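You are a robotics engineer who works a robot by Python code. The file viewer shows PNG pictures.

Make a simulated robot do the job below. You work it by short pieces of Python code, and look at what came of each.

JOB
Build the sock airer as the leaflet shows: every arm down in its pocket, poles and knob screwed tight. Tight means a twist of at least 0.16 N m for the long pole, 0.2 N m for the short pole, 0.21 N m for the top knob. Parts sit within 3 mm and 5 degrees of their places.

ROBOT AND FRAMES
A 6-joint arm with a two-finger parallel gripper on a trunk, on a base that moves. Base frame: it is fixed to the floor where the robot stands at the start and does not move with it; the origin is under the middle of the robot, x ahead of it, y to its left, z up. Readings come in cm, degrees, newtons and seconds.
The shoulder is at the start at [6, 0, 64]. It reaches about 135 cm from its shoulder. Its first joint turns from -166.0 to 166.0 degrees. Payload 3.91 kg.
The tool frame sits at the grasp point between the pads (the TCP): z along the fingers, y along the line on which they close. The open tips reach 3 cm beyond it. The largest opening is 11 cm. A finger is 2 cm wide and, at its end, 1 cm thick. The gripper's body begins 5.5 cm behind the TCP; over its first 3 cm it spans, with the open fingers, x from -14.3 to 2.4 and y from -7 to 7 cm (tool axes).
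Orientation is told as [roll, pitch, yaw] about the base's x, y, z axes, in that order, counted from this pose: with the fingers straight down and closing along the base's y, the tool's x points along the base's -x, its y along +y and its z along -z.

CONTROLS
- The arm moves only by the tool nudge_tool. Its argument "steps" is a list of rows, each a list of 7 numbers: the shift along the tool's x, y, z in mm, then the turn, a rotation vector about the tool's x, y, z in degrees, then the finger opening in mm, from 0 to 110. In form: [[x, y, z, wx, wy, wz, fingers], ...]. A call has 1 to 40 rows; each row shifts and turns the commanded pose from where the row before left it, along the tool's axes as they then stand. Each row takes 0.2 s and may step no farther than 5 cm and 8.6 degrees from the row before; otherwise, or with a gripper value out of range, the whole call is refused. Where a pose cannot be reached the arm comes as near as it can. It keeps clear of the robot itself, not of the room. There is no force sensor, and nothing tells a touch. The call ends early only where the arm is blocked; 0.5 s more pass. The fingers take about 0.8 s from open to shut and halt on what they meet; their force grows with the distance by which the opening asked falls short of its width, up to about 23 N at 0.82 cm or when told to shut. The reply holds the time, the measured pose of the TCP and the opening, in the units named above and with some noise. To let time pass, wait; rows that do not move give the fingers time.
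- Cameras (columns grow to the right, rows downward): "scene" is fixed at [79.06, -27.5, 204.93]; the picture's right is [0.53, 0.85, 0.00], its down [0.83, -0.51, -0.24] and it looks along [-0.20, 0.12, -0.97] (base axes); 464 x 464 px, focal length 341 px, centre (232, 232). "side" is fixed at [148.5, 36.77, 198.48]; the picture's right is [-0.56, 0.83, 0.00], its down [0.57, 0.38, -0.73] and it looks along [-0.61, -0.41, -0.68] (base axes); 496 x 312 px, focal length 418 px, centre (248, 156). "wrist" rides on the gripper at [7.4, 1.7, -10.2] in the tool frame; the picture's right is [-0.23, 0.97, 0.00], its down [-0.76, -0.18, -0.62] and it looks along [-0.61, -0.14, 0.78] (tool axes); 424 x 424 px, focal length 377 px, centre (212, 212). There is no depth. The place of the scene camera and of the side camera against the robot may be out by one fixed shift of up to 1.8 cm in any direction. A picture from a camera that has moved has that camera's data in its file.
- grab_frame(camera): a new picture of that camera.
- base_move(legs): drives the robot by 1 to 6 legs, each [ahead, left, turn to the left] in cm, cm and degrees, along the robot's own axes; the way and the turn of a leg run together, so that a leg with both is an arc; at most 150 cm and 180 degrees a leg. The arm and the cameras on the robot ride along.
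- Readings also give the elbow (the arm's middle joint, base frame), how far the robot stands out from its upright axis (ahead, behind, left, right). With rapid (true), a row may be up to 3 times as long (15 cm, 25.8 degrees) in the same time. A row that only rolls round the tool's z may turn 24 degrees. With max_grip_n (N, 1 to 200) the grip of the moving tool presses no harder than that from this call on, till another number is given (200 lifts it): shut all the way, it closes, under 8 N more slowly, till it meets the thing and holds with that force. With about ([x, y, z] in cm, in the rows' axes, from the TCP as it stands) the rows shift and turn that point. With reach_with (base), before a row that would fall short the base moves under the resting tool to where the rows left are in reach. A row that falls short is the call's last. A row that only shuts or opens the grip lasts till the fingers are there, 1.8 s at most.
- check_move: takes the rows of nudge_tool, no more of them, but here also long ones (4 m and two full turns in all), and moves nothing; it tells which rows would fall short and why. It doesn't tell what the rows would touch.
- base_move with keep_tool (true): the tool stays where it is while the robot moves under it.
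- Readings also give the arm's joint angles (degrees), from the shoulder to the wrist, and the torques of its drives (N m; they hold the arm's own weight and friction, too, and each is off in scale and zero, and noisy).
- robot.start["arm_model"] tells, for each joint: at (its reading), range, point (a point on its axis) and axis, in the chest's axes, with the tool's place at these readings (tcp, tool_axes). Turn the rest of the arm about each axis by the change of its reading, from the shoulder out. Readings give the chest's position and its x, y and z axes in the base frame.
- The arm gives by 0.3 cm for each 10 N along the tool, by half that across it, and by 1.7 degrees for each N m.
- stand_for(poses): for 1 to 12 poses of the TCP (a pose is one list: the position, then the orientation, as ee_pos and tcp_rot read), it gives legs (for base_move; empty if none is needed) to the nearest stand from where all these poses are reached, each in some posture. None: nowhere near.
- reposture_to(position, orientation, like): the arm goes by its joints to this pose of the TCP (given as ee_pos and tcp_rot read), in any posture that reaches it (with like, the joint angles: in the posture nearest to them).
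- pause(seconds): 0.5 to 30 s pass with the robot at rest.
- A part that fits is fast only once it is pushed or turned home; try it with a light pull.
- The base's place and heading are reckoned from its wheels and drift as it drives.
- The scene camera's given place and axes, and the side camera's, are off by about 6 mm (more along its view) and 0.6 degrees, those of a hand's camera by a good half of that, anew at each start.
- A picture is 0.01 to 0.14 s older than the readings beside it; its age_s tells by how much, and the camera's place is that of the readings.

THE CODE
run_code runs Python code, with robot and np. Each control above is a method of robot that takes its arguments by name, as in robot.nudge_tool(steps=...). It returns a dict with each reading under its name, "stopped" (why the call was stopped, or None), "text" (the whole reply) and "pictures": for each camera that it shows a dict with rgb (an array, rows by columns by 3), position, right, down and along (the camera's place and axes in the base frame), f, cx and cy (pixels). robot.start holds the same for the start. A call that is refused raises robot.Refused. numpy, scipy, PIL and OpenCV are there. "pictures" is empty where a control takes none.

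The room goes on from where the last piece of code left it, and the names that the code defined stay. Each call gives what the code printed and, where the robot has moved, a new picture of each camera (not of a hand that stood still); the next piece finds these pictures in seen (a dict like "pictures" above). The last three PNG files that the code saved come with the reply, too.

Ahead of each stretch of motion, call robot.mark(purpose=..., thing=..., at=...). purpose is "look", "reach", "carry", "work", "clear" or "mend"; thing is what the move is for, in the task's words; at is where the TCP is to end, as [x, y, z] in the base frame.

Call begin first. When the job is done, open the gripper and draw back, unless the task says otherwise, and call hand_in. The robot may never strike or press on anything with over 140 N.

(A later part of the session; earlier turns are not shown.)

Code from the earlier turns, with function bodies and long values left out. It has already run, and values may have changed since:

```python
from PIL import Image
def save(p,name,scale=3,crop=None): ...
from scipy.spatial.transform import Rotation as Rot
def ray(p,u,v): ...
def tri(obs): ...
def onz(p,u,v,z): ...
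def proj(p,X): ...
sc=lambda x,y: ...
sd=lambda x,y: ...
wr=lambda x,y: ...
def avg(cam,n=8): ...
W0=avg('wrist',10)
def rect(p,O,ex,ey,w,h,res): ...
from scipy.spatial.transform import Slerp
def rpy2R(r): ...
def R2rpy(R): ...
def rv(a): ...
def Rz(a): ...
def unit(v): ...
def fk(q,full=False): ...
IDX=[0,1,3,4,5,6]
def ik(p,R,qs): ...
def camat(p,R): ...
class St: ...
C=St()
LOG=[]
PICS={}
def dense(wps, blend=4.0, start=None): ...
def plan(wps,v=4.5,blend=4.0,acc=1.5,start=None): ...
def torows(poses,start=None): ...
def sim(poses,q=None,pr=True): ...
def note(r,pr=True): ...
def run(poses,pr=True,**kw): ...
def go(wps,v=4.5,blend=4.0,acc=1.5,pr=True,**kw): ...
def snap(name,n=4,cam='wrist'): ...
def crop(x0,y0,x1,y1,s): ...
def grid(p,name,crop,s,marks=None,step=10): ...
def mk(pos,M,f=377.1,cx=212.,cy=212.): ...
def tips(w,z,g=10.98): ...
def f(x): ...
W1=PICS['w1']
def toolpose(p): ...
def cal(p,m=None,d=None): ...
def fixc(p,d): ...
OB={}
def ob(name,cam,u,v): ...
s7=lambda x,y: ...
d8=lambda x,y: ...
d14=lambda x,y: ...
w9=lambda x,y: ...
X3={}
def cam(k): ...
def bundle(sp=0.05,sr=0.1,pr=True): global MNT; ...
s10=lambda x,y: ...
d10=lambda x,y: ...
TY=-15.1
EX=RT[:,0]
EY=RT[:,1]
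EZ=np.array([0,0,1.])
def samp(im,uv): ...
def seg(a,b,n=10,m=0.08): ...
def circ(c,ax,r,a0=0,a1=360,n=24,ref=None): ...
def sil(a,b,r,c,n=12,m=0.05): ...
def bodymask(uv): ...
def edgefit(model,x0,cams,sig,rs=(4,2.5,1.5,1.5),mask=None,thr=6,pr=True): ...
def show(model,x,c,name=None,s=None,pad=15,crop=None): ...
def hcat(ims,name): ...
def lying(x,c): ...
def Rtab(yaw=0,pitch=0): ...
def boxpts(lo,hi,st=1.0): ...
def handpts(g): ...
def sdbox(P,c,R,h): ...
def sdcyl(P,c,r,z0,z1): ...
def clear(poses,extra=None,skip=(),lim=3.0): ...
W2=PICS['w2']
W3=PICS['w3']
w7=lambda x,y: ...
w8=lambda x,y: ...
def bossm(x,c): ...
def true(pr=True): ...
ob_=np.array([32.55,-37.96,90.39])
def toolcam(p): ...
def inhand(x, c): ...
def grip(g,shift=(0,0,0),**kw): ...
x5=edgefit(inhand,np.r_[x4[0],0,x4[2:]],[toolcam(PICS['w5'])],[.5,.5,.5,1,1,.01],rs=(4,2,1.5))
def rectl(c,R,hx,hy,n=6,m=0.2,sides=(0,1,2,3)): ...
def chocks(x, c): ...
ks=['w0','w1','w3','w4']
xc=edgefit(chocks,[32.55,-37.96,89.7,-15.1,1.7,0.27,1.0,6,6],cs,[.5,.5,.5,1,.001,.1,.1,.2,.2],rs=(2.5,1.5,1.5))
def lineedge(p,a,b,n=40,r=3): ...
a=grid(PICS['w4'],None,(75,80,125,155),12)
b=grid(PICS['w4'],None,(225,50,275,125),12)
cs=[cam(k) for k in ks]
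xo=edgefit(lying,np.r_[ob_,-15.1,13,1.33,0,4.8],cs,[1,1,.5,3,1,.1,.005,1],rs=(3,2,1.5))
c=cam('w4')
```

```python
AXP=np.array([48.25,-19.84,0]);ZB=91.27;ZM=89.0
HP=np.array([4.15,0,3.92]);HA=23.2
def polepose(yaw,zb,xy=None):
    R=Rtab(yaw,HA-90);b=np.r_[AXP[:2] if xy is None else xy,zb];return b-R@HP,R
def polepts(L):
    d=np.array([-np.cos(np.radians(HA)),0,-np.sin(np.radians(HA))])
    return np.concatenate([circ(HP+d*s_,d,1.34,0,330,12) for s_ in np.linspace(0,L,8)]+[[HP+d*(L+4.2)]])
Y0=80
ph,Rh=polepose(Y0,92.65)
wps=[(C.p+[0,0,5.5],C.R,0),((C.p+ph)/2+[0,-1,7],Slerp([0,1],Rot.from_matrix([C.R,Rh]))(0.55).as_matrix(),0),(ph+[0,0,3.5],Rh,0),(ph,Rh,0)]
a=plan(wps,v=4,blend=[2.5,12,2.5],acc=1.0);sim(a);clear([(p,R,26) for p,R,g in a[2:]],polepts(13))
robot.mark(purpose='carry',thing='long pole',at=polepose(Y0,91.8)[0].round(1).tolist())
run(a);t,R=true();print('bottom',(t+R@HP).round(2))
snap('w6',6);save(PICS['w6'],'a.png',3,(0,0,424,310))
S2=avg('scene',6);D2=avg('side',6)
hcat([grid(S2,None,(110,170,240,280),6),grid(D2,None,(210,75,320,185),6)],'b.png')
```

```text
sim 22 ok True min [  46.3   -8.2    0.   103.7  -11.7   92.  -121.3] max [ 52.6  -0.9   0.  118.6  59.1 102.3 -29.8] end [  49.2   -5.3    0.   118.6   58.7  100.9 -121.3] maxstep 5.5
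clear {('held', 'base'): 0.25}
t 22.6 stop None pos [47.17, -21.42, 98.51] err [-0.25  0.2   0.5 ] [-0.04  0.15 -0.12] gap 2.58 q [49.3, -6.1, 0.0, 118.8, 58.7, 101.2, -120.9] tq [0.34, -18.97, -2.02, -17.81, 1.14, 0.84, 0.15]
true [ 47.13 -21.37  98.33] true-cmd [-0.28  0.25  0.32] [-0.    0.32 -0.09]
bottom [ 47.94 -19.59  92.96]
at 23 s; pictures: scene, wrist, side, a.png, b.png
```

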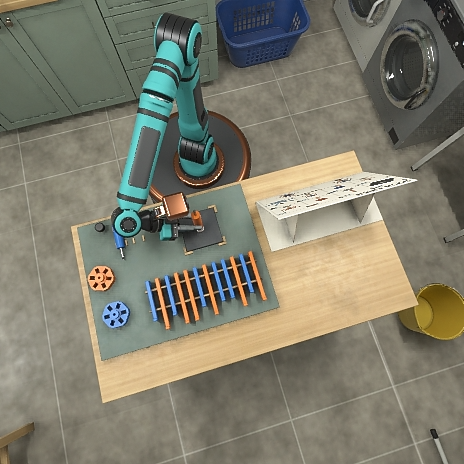

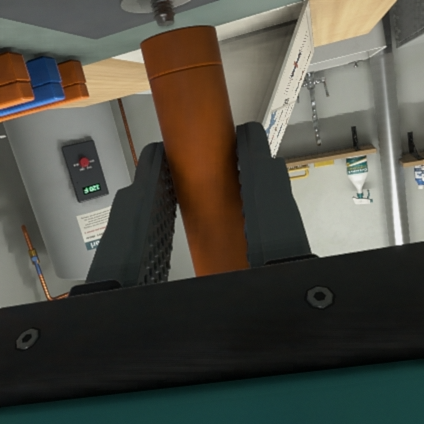

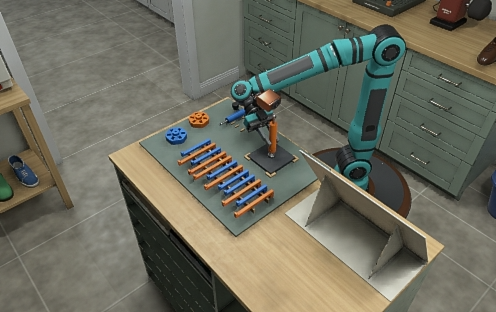

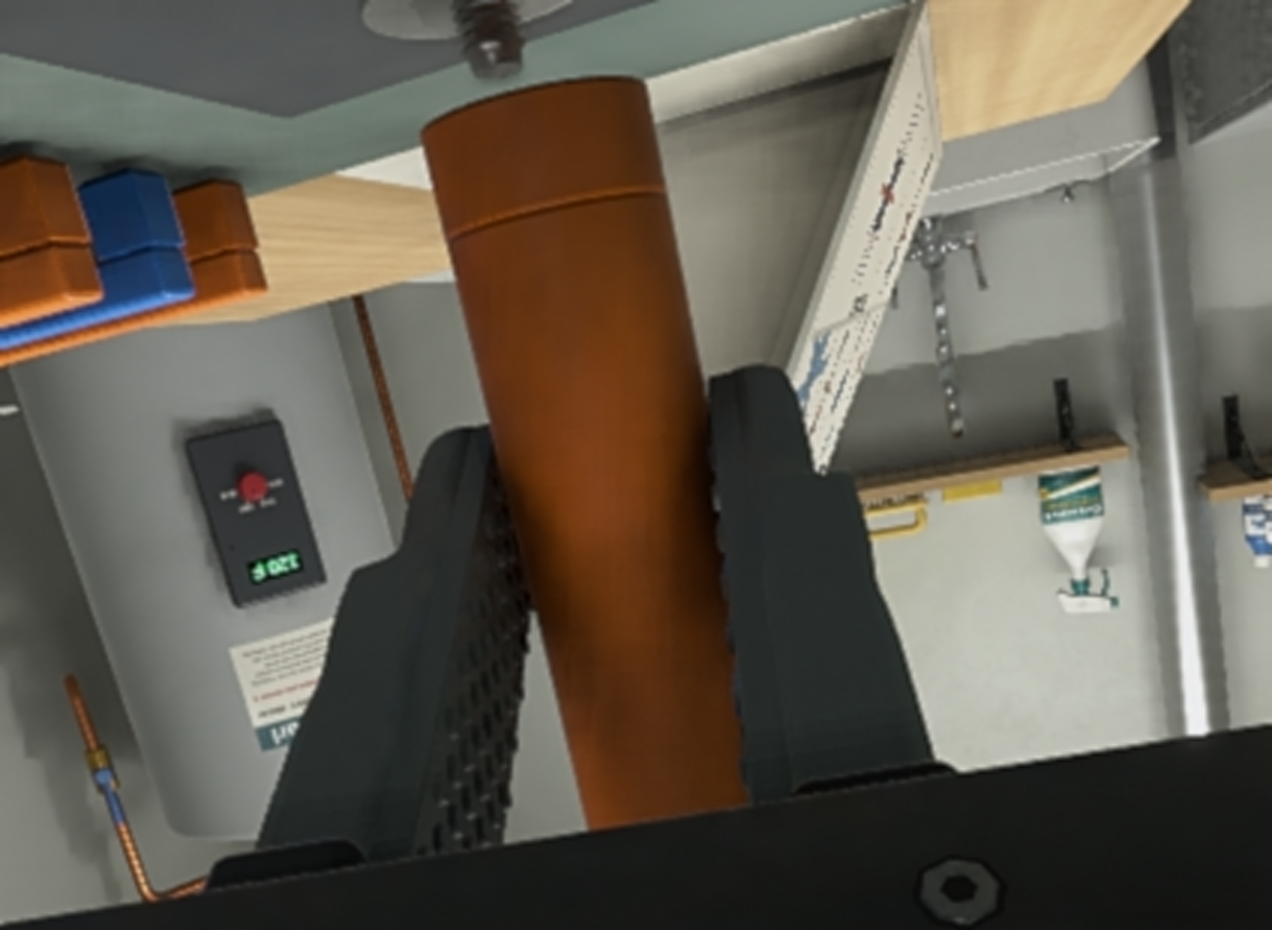

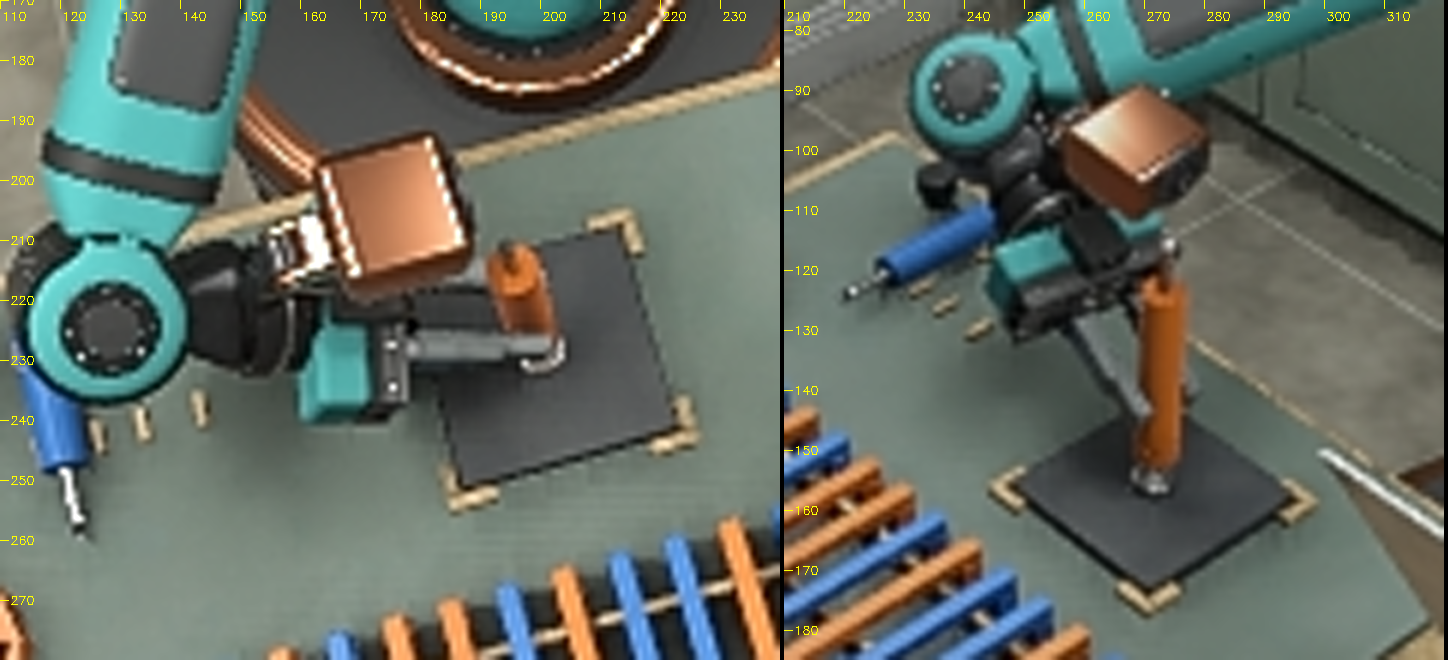

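```python
c=cam('w6')
def studm(x,c):
    a=x[:3];v=c['position']-a
    return [circ(a,EZ,1.385,75,150,10,v),circ(a,EZ,1.385,215,250,6,v)]+sil(a+[0,0,.15],a+[0,0,0.7],0.39,c,6)
m=[(proj(c,l)) for l in studm(np.r_[AXP[:2],ZB],c)]+[proj(c,circ(np.r_[AXP[:2],ZB+0.85],EZ,0.3))]+[proj(c,np.r_[AXP[:2],90.25]+EX*6.5+EY*6.5)]
a=grid(c,None,(85,0,225,50),11,m)
b=grid(c,None,(0,40,100,130),11)
Image.fromarray(a).save('a.png');Image.fromarray(b).save('b.png')
x6=edgefit(inhand,np.r_[x5[:3],23.2,0,1.34],[toolcam(PICS['w6'])],[.5,.5,.5,.01,1,.001],rs=(2,1.5))
```

```text
fit [ 4.138 -0.031  4.108 23.2    0.039  1.34 ] n 58 medres 0.1 inl 0.9
at 23 s; pictures: a.png, b.png
```

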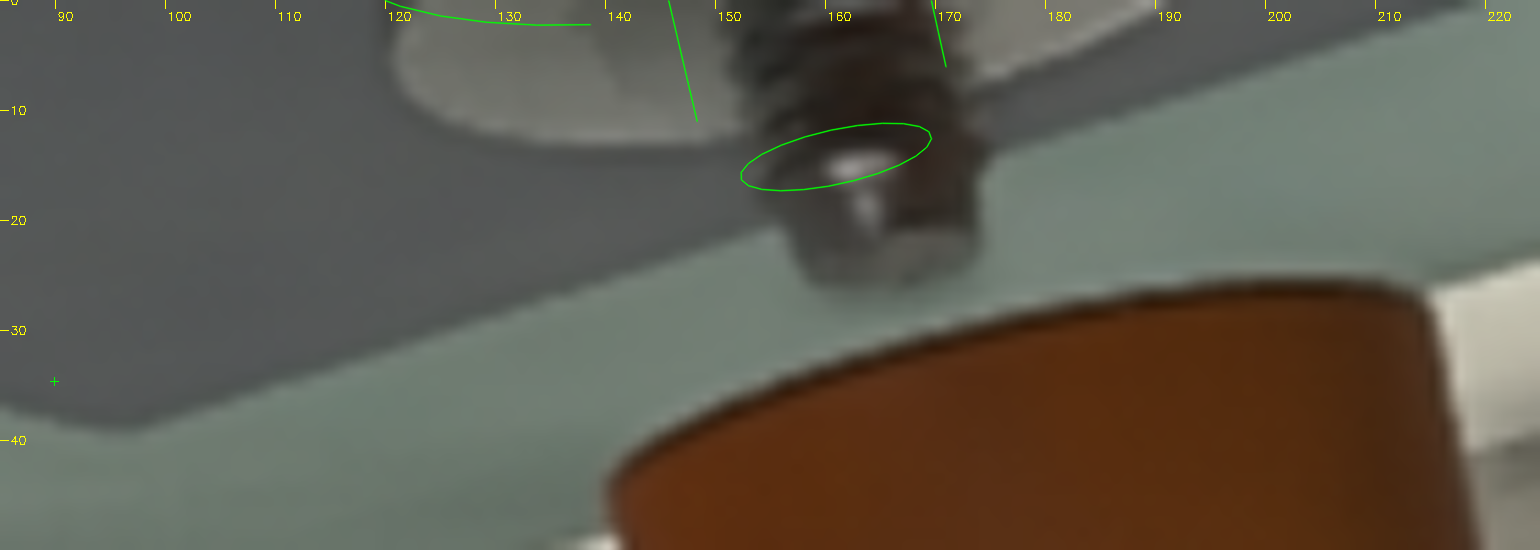

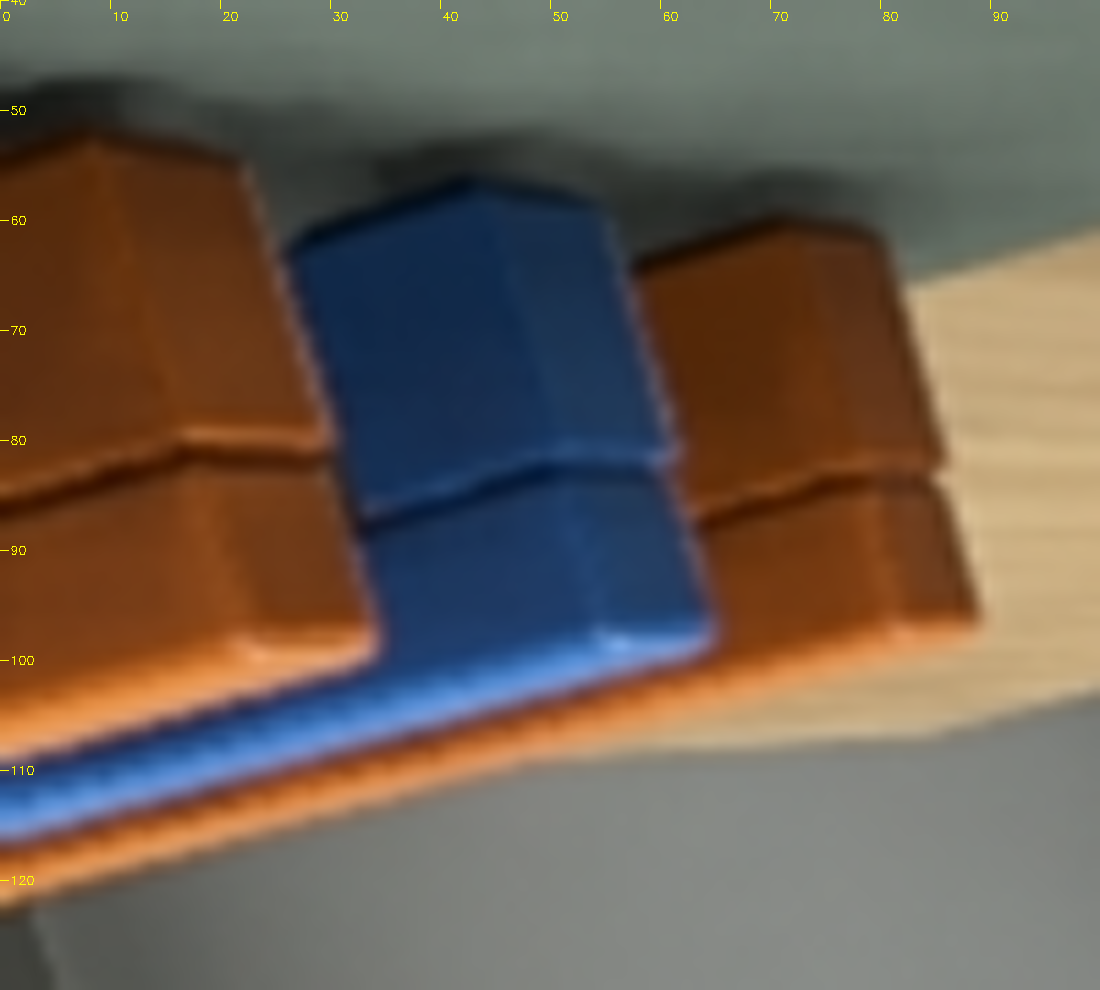

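```python
ob('stud','w6',165.8,23.4);ob('a11','w6',85.4,97.6)
ob('a10','w6',59.8,99.0);ob('a10','w1',322.2,171.6);ob('a10','scene',*s7(1196,449))
ob('a9','w6',28.6,99.7);ob('a9','w1',295.7,170.9);ob('a9','scene',*s7(1130,464))
ob('plfl','w6',96.3,39.4);ob('plfl','w2',353.3,189.6);ob('plfl','w1',*w9(1199,1029))
ob('stfr','w6',336/3,173/3);ob('stfr','scene',*s7(1417,433));ob('stfr','side',*d14(978,1168))
def rep(ns):
    for n in ns: print(n,X3[n].round(2),{c:(proj(cam(c),X3[n])-uv).round(1).tolist() for c,uv in OB[n].items()})
bundle(0.08,0.12,pr=False);rep(['stud','boss','a11','a10','a9','plfl','stfr','cr','otip'])
x6=edgefit(inhand,np.r_[x5[:3],23.2,0,1.34],[toolcam(PICS['w6'])],[.5,.5,.5,.01,1,.001],rs=(2,1.5))
c=cam('w6');print('bottom',c['t']+c['R']@x6[:3],'stud in tool',c['R'].T@(X3['stud']-c['t']))
xo=edgefit(lying,np.r_[ob_,-15.1,13,1.33,0,4.8],[cam(k) for k in ks],[1,1,.5,3,1,.1,.005,1],rs=(3,2,1.5))
c4=cam('w4');print(c4['R'].T@(xo[:3]-c4['t']))
def studm(x,c):
    a=x[:3];v=c['position']-a
    return [circ(a,EZ,1.385,85,160,14,v),circ(a,EZ,1.385,205,235,6,v)]
xx=edgefit(studm,X3['boss'],[c],[.3,.3,.3],rs=(3,2,1.5))
m=[(proj(c,l)) for l in studm(xx,c)]+[proj(c,circ(X3['stud'],EZ,0.3))]
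a=grid(c,None,(85,0,225,50),11,m)
Image.fromarray(np.vstack([a,show(inhand,x6,toolcam(PICS['w6']),s=11,crop=(100,15,240,85))])).save('a.png')
```

```text
cost 34.467545959075025 mnt [-0.208  0.213  0.172  0.176 -0.115 -0.069  0.958  2.92 ] fix [-0.07  0.02 -0.47  0.98  0.17  0.56 -0.33 -0.09  0.43  0.28 -0.28 -0.09] {'w0': [-0.03, -0.01, 0.01, -0.01, 0.0, 0.05], 'w1': [0.06, 0.02, -0.02, 0.04, -0.04, 0.02], 'w2': [-0.04, -0.03, 0.01, 0.0, 0.04, -0.02], 'w3': [-0.01, -0.0, -0.01, -0.0, -0.0, -0.03], 'w4': [0.03, 0.03, 0.09, -0.0, -0.0, 0.03], 'w6': [-0.0, -0.01, -0.05, -0.04, -0.01, -0.06]}
stud [ 48.18 -19.8   92.38] {'w2': [-0.2, 0.2], 'w1': [0.4, 0.3], 'w6': [0.1, -0.1]}
boss [ 48.2  -19.84  91.41] {'scene': [0.1, -0.1], 'side': [0.1, 0.1], 'w1': [-0.1, -0.0], 'w2': [0.0, 0.0]}
a11 [63.93 -9.82 92.33] {'scene': [-0.4, 0.4], 'side': [-0.0, 0.1], 'w1': [-0.0, 0.1], 'w6': [0.1, -0.0]}
a10 [ 63.13 -12.87  92.36] {'w6': [0.1, -0.1], 'w1': [-0.0, 0.4], 'scene': [-0.4, -0.1]}
a9 [ 62.24 -15.92  92.36] {'w6': [-0.0, 0.0], 'w1': [0.1, -0.0], 'scene': [-0.2, 0.2]}
plfl [ 55.78 -15.42  90.59] {'w6': [-0.2, 0.2], 'w2': [0.2, -0.5], 'w1': [-0.8, -0.3]}
stfr [67.27 -2.16 88.43] {'w6': [-0.2, -0.0], 'scene': [0.1, -1.2], 'side': [1.4, -0.2]}
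cr [ 41.74 -38.19  89.67] {'w0': [-0.0, -0.1], 'w1': [0.1, -0.2], 'w3': [-0.2, -0.1], 'w4': [0.1, 0.2]}
otip [ 48.72 -42.39  90.42] {'w0': [-0.0, 0.1], 'w1': [-0.0, -0.1], 'scene': [0.4, 0.7], 'side': [0.1, -0.4]}
fit [ 4.138 -0.029  4.053 23.2    0.     1.34 ] n 58 medres 0.1 inl 0.9
bottom [ 48.02409632 -19.4967416   92.87102368] stud in tool [ 4.66533014 -0.30533287  4.06016364]
fit [ 32.538 -38.004  90.422 -15.152  12.906   1.341   0.      4.8  ] n 194 medres 0.16 inl 0.94
[4.1437505  0.11556584 3.87327586]
fit [ 48.178 -19.737  91.471] n 5 medres 0.31 inl 0.6
at 23 s; pictures: a.png
```

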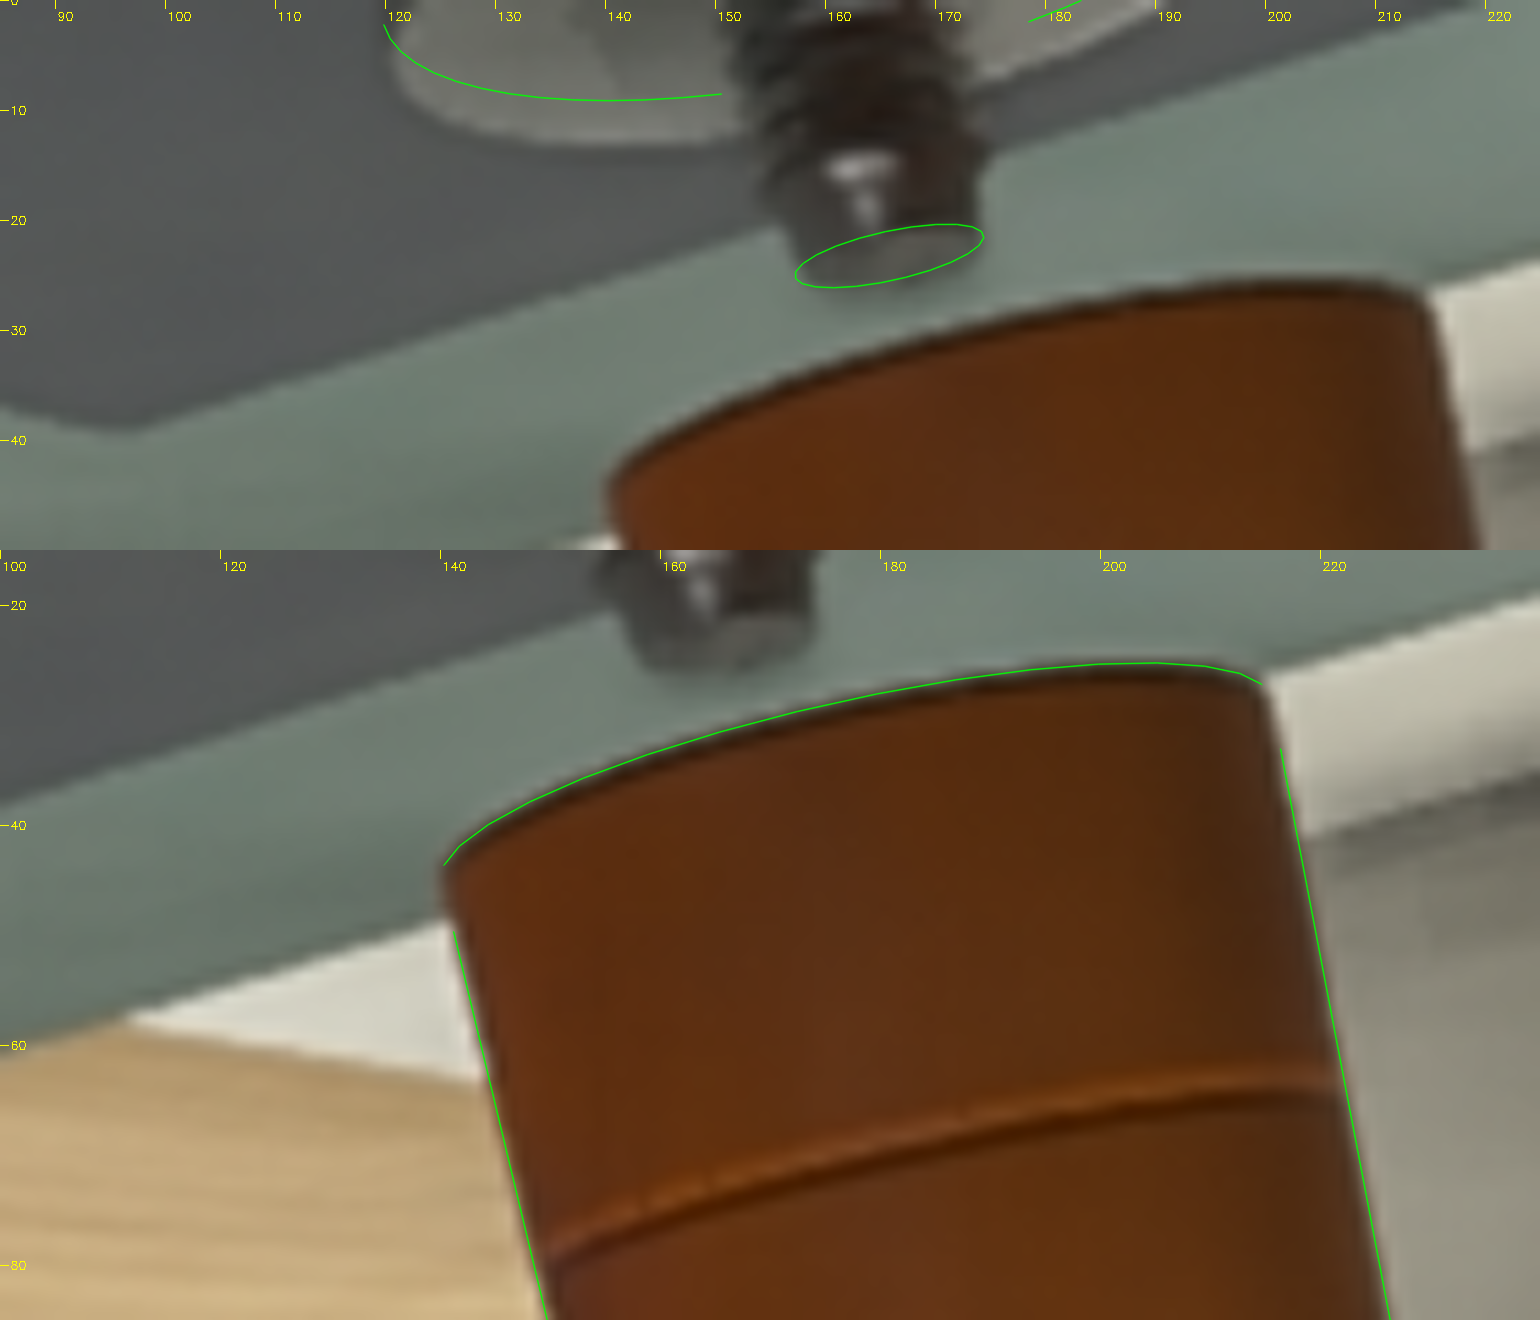

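```python
_ef=edgefit
def lin(c):
    d=dict(c);d['rgb']=255*(np.asarray(c['rgb'],float).clip(0,255)/255)**2.0;return d
def edgefitL(model,x0,cams,sig,**kw):
    kw.setdefault('thr',2);return _ef(model,x0,[lin(c) for c in cams],sig,**kw)
for k in('w5','w6'): edgefitL(inhand,np.r_[x5[:3],23.2,0,1.34],[toolcam(PICS[k])],[.5,.5,.5,.01,1,.001],rs=(2,1.5))
HP=np.array([4.14,0,3.93])
dd=C.R@np.array([0,-0.29,0])-0.05*(C.R@[-0.394,0,0.919])
run([(C.p+dd*0.6+[0,0,-0.1],C.R,0),(C.p+dd+[0,0,-0.2],C.R,0)])
t,R=true();print('bottom',(t+R@HP).round(2))
snap('w7',6);c=cal(PICS['w7'])
tc=toolcam(PICS['w7']);dn=np.array([0.919,0,0.394])
grid(tc,'a.png',(100,0,240,60),10,[proj(tc,seg(HP-dn,HP+dn*1.5,5,0)),(proj(c,circ(X3['stud'],EZ,0.3)),(255,0,0))])
```

```text
fit [ 4.161e+00 -8.000e-03  3.932e+00  2.320e+01  7.100e-02  1.340e+00] n 57 medres 0.13 inl 0.96
fit [ 4.156e+00 -2.100e-02  3.988e+00  2.320e+01 -4.200e-02  1.340e+00] n 55 medres 0.09 inl 1.0
t 23.3 stop None pos [47.28, -21.55, 97.97] err [-0.38  0.24  0.16] [ 0.08  0.18 -0.04] gap 2.58 q [49.3, -5.8, 0.0, 118.8, 58.7, 101.0, -121.1] tq [1.17, -19.15, -1.08, -17.37, 1.26, 0.88, 0.09]
true [ 47.4  -21.65  98.07] true-cmd [-0.26  0.14  0.26] [-0.04  0.34 -0.07]
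bottom [ 48.21 -19.86  92.71]
at 23 s; pictures: scene, wrist, side, a.png
```

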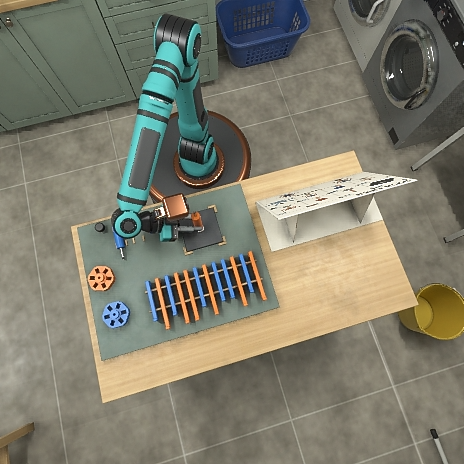

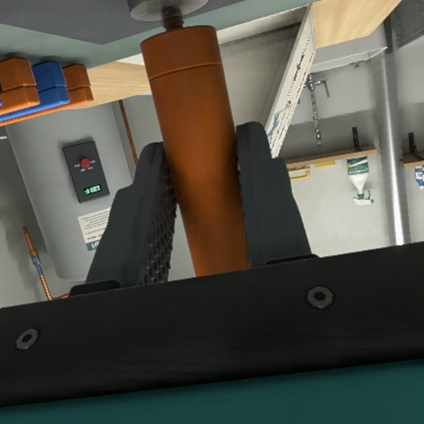

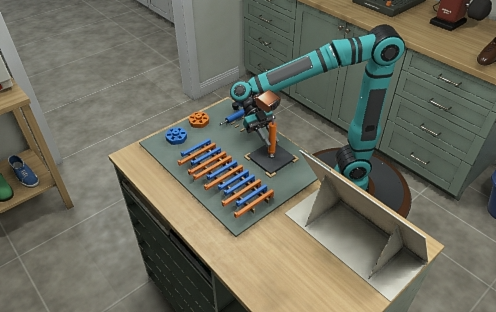

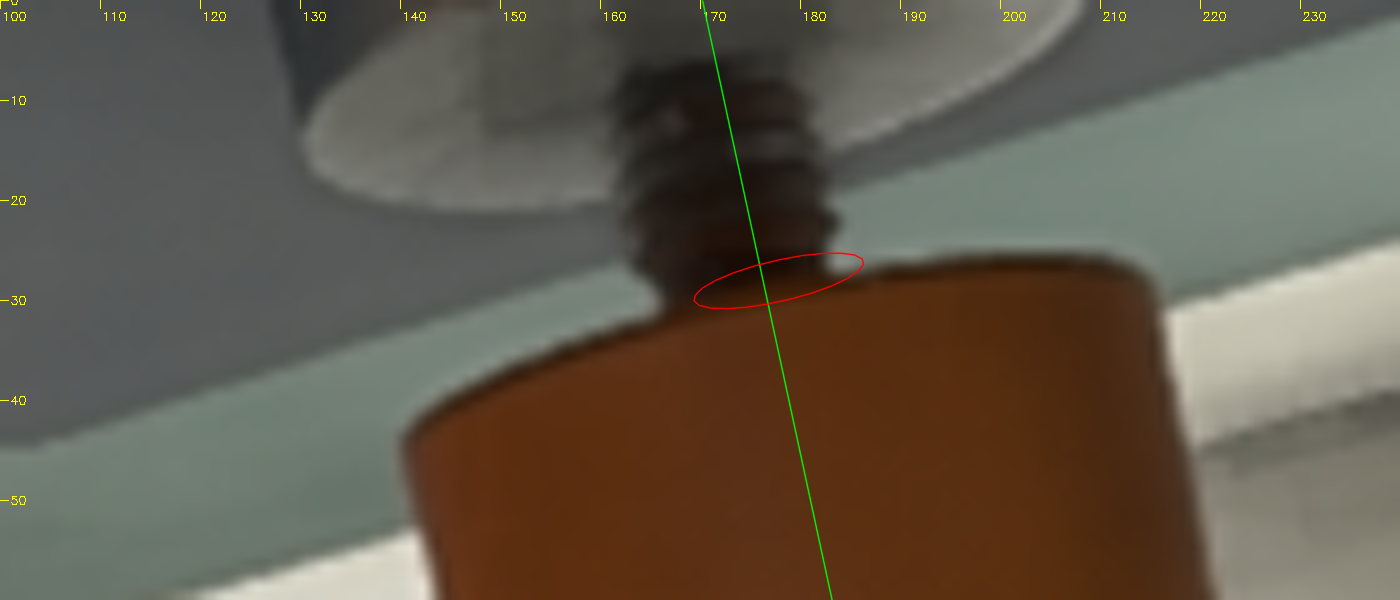

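```python
def bosstop(x,c): return [circ(x[:3],EZ,x[3],0,345,30)]
xs=edgefitL(bosstop,np.r_[X3['boss'],1.38],[cam('w1'),cam('w2')],[.3]*4,rs=(1.5,1.2,1))
RB=xs[3]
c=cal(PICS['w7'])
def studm(x,c):
    a=x[:3];v=c['position']-a
    return [circ(a,EZ,RB,60,160,20,v),circ(a,EZ,RB,205,290,16,v)]
xx=edgefitL(studm,xs[:3]+[0.08,0,0.2],[c],[.3,.3,.3],rs=(4,2,1.5,1.5))
HP=np.array([4.155,-0.01,3.96])
b=c['t']+c['R']@HP;print('bottom',b,'boss-bottom',xx-b,(xx-b)@Rz(TY+Y0))
show(studm,xx,c,'a.png',s=10,crop=(100,0,240,60))
```

```text
fit [ 48.226 -19.838  91.445   1.364] n 60 medres 0.19 inl 1.0
fit [ 48.281 -19.854  91.7  ] n 29 medres 0.07 inl 1.0
bottom [ 48.22905469 -19.84147953  92.68006644] boss-bottom [ 0.05162981 -0.01261809 -0.98016631] [ 0.01047478 -0.05210693 -0.98016631]
at 23 s; pictures: a.png
```

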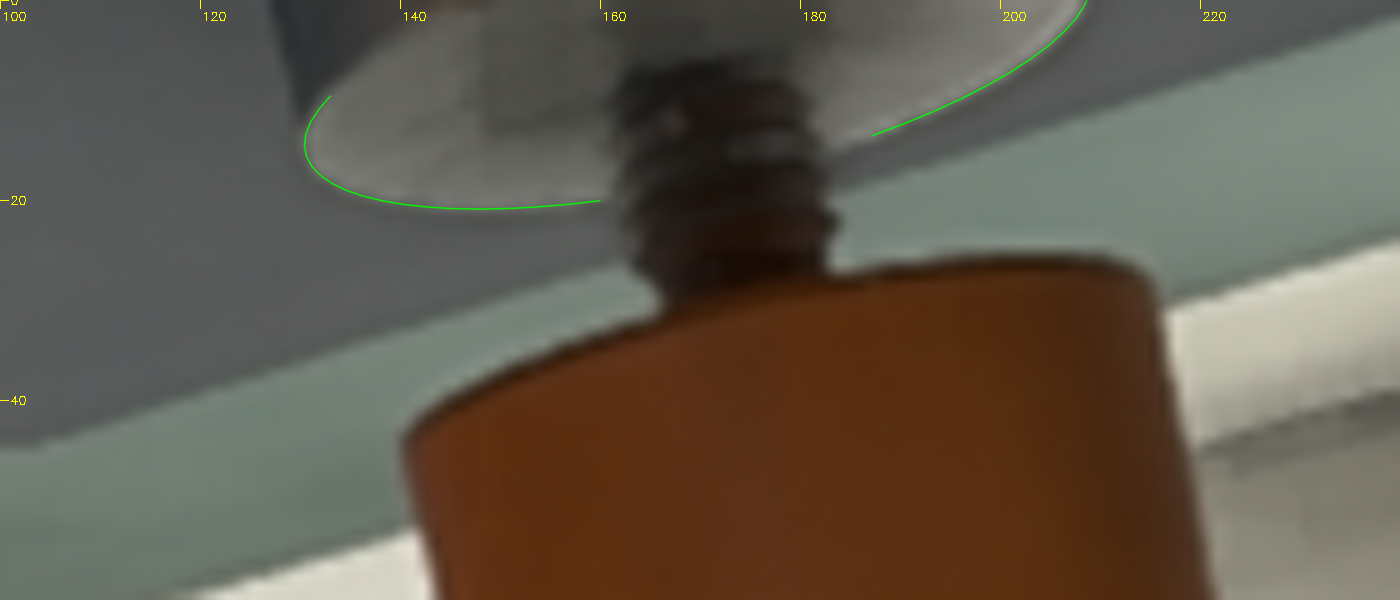

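```python
def bossgap(name,guess,show_=True):
    snap(name,5);c=cal(PICS[name]);tc=toolcam(PICS[name])
    xi=edgefitL(inhand,np.r_[HP,HA,0,1.34],[tc],[.1,.1,.1,.01,1,.001],rs=(2,1.5),pr=False)
    b=c['t']+c['R']@HP
    def m(x,c):
        a=x[:3];v=c['position']-a
        return [circ(a,EZ,RB,-85,85,24,v)]
    xx=edgefitL(m,b-[0,0,guess],[c],[.1,.1,.3],rs=(3,2,1.5))
    print('inhand',xi.round(2),'bottom',b.round(2),'boss-bottom',(xx-b).round(2))
    if show_: return show(m,xx,c,None,s=9,crop=(100,0,240,60))
robot.mark(purpose='work',thing='long pole',at=(C.p+[0,0,-0.6]).round(1).tolist())
run([(C.p+[0.03,0,-0.25],C.R,0),(C.p+[0.05,-0.01,-0.45],C.R,0),(C.p+[0.05,-0.01,-0.58],C.R,0)])
true()
im=bossgap('w8',0.5);Image.fromarray(np.vstack([im,grid(PICS['w8'],None,(100,0,240,60),9)])).save('a.png')
```

```text
t 24.0 stop None pos [47.49, -21.62, 97.69] err [-0.22  0.18  0.46] [ 0.43 -0.03 -0.23] gap 2.58 q [49.3, -5.4, 0.0, 118.9, 59.0, 101.1, -121.5] tq [0.95, -13.09, -1.01, -11.43, -1.36, -0.95, 0.14]
true [ 47.37 -21.76  97.75] true-cmd [-0.34  0.04  0.52] [ 0.4   0.11 -0.08]
fit [ 48.212 -19.846  91.983] n 12 medres 0.16 inl 0.75
inhand [ 4.16e+00 -2.00e-02  3.98e+00  2.32e+01 -5.00e-02  1.34e+00] bottom [ 48.22 -19.91  92.38] boss-bottom [-0.01  0.07 -0.4 ]
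at 24 s; pictures: scene, wrist, side, a.png
```

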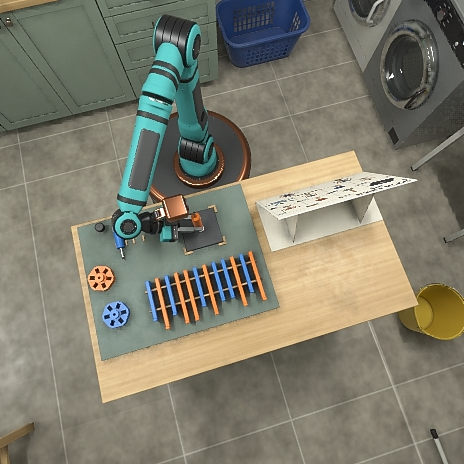

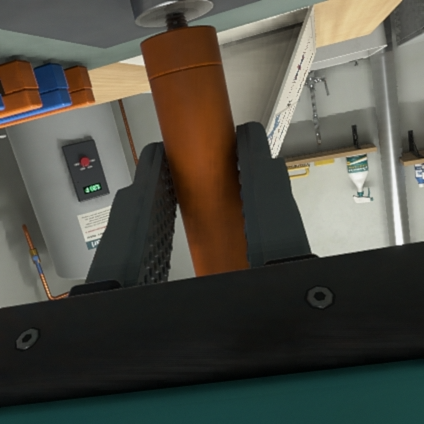

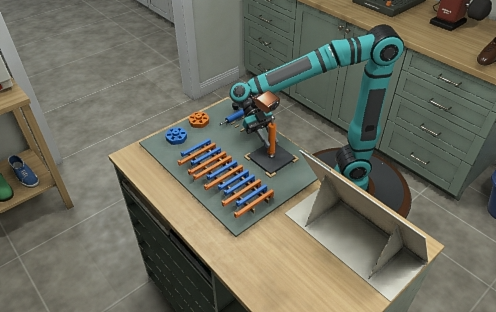

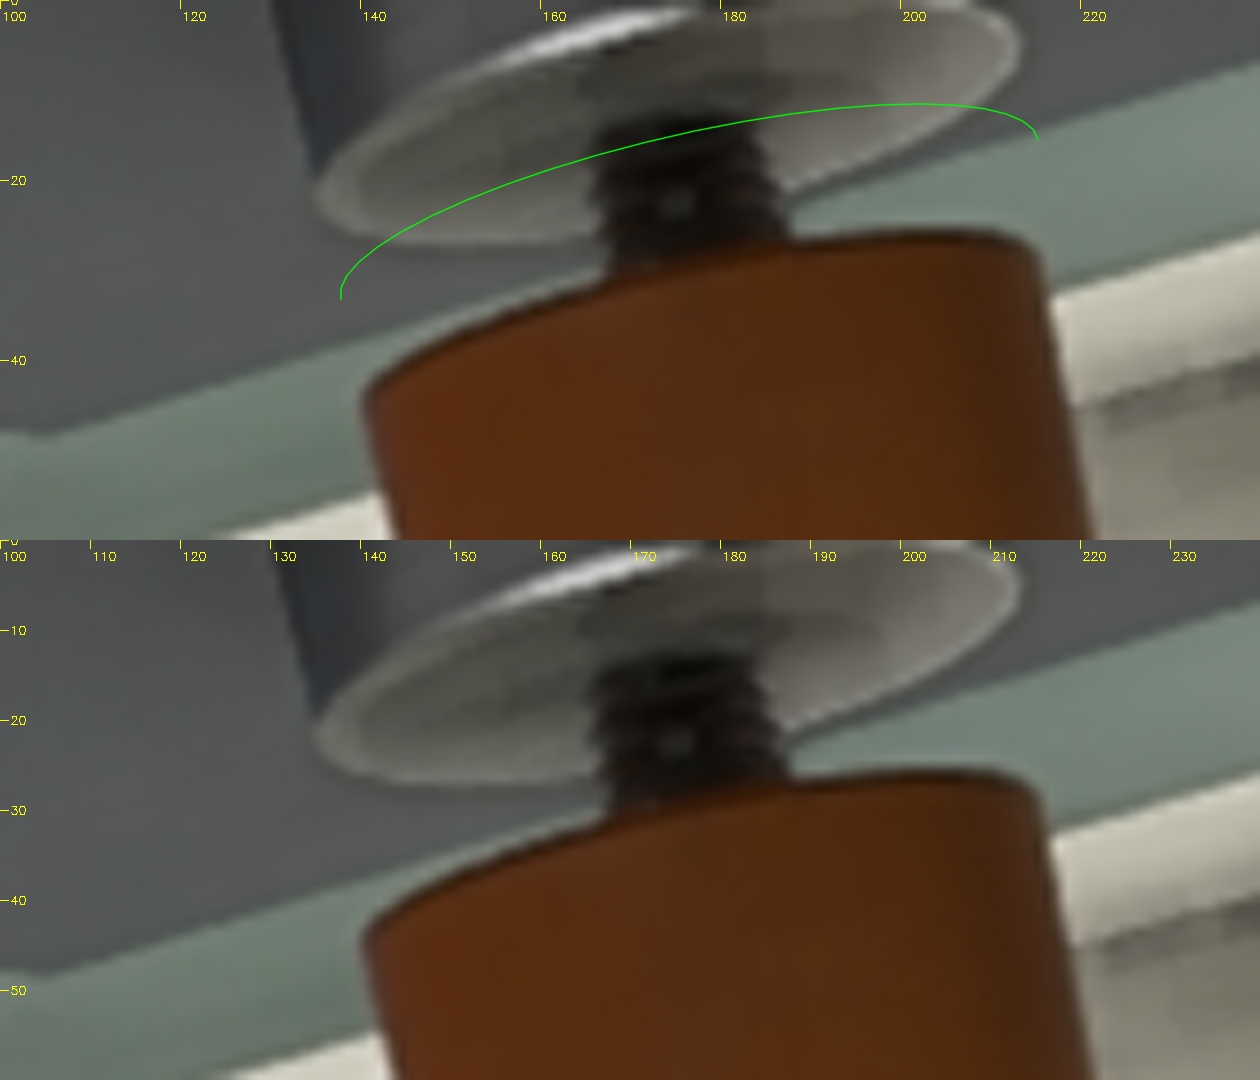

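```python
def bossfit(name,guess,arcs=((-80,80),(95,150),(215,265))):
    tc=toolcam(PICS[name]);up=-np.array([np.cos(np.radians(HA)),0,np.sin(np.radians(HA))]);fw=np.array([-np.sin(np.radians(HA)),0,np.cos(np.radians(HA))]);B=np.array([fw,[0,1,0],up]).T
    def m(x,c):
        a=HP+B@x[:3];v=c['position']-a
        return [circ(a,up,RB,a0,a1,14,v) for a0,a1 in arcs]
    xx=edgefitL(m,guess,[tc],[.3,.3,.3],rs=(3,2,1.5,1.5));return xx,show(m,xx,tc,None,s=9,crop=(100,0,240,45))
a=bossfit('w7',[0,-0.05,-0.98],((60,160),(205,290)));b=bossfit('w8',[0,0.05,-0.77],((35,160),(205,325)))
Image.fromarray(np.vstack([a[1],b[1]])).save('a.png')
def torq(n=1):
    return np.mean([robot.pause(seconds=0.5)['joint torques'] for i in range(n)],0)
def wrench(dtq,q=None,pt=None,pure=False):
    p,R,pts_,axs=fk(C.q if q is None else q,True);pt=p if pt is None else pt
    J=np.array([np.r_[np.cross(axs[i],(pt-pts_[i])/100),axs[i]] for i in IDX]);W=1/np.array([0.7,0.7,0.4,0.1,0.1,0.07])
    if pure: J=J[:,:3]
    return np.linalg.lstsq(J*W[:,None],-np.asarray(dtq)[IDX]*W,rcond=None)[0].round(2)
tqf=np.mean([LOG[-2][2]['joint torques'],LOG[-3][2]['joint torques']],0)
dt=np.array(LOG[-1][2]['joint torques'])-tqf;print(dt,wrench(dt,pt=C.t+C.tR@HP),wrench(dt,pt=C.t+C.tR@HP,pure=True))
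grid(W0,'b.png',(270,45,360,75),16,step=0)
```

```text
fit [ 0.122 -0.087 -1.001] n 23 medres 0.1 inl 1.0
fit [ 0.064  0.033 -0.747] n 23 medres 0.06 inl 1.0
[ 0.195  5.97   0.54   6.16  -2.56  -1.81   0.02 ] [ 9.00e-02 -4.00e-02  1.44e+01  2.00e-01  1.00e-02  1.90e-01] [-0.31  0.94 14.7 ]
at 24 s; pictures: a.png, b.png
```

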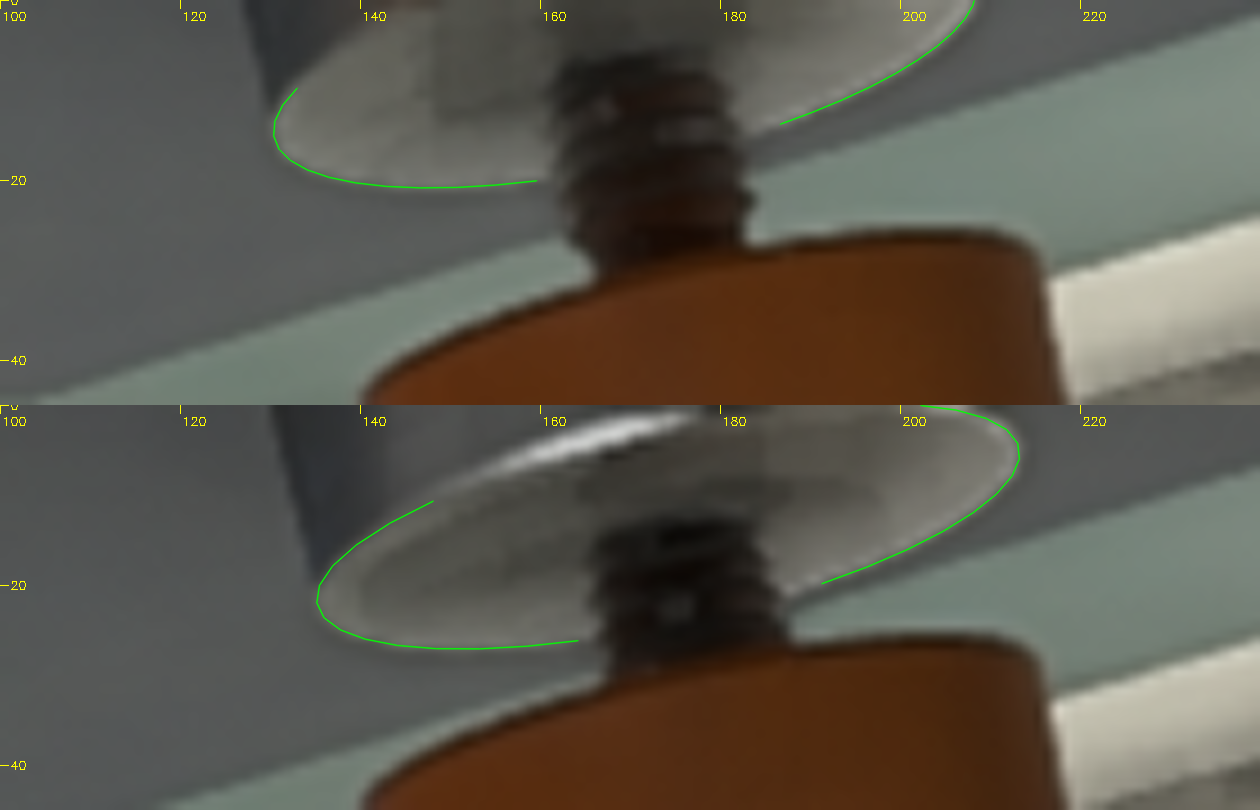

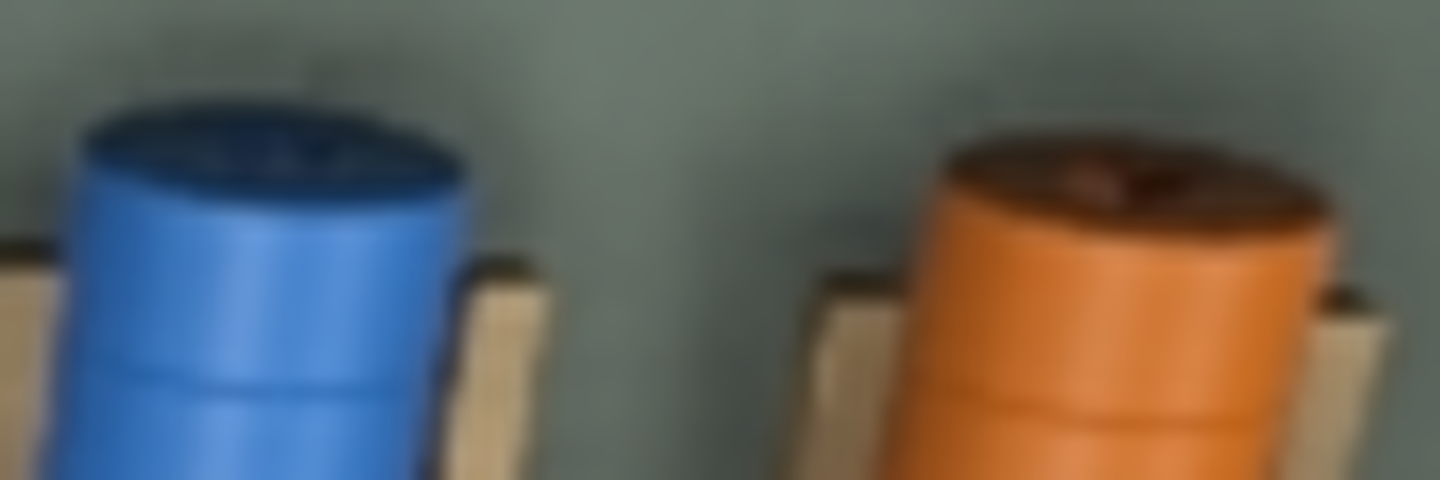

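```python
for l in LOG: print(l[2]['chest position'],l[2]['chest axes'][2],l[2]['robot x, y, heading'])
def swing(deg,shift=(0,0,0),step=5.0,**kw):
    b=C.p+C.R@HP;n=max(2,int(np.ceil(abs(deg)/step))+1);poses=[]
    w=np.ones(n);w[0]=w[-1]=0.5;u=np.cumsum(w)/w.sum()
    for f in u:
        R=Rz(deg*f)@C.R;poses.append((b+np.array(shift)*f-R@HP,R,C.g))
    return run(poses,**kw)
swing(-25,[0.05,-0.02,0.08])
t,R=true();print('bottom',(t+R@HP).round(2))
snap('w9',5);b=bossfit('w9',[0.06,0.03,-0.73],((35,160),(205,325)));Image.fromarray(b[1]).save('a.png')
```

```text
[6.08, -0.07, 63.89] [0.0016, -0.0004, 1.0] [0.19, 0.24, 0.1]
[6.06, -0.02, 63.89] [0.0013, 0.0003, 1.0] [0.19, 0.24, 0.1]
[6.07, -0.06, 63.89] [0.0015, -0.0002, 1.0] [0.19, 0.24, 0.1]
[6.12, 0.05, 64.02] [0.0022, -0.0014, 1.0] [0.19, 0.24, 0.1]
[6.12, 0.05, 64.02] [0.0022, -0.0014, 1.0] [0.19, 0.24, 0.1]
[6.12, 0.06, 64.02] [0.0022, -0.0013, 1.0] [0.19, 0.24, 0.1]
[6.11, 0.07, 64.02] [0.002, -0.0011, 1.0] [0.19, 0.24, 0.1]
[6.11, 0.07, 64.02] [0.0021, -0.0011, 1.0] [0.19, 0.24, 0.1]
[6.07, 0.09, 64.03] [0.0014, -0.0008, 1.0] [0.19, 0.24, 0.1]
t 25.6 stop None pos [46.86, -21.22, 97.8] err [-0.21  0.07  0.49] [ 0.07 -0.2   0.22] gap 2.58 q [51.6, -14.0, 0.0, 126.6, 68.1, 82.7, -111.7] tq [-1.41, -6.87, -1.47, -11.84, -0.79, 0.22, 0.07]
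true [ 46.98 -21.23  97.74] true-cmd [-0.09  0.06  0.43] [ 0.   -0.1   0.05]
bottom [ 48.53 -19.95  92.37]
fit [ 0.026  0.268 -0.748] n 17 medres 0.11 inl 0.76
at 26 s; pictures: scene, wrist, side, a.png
```

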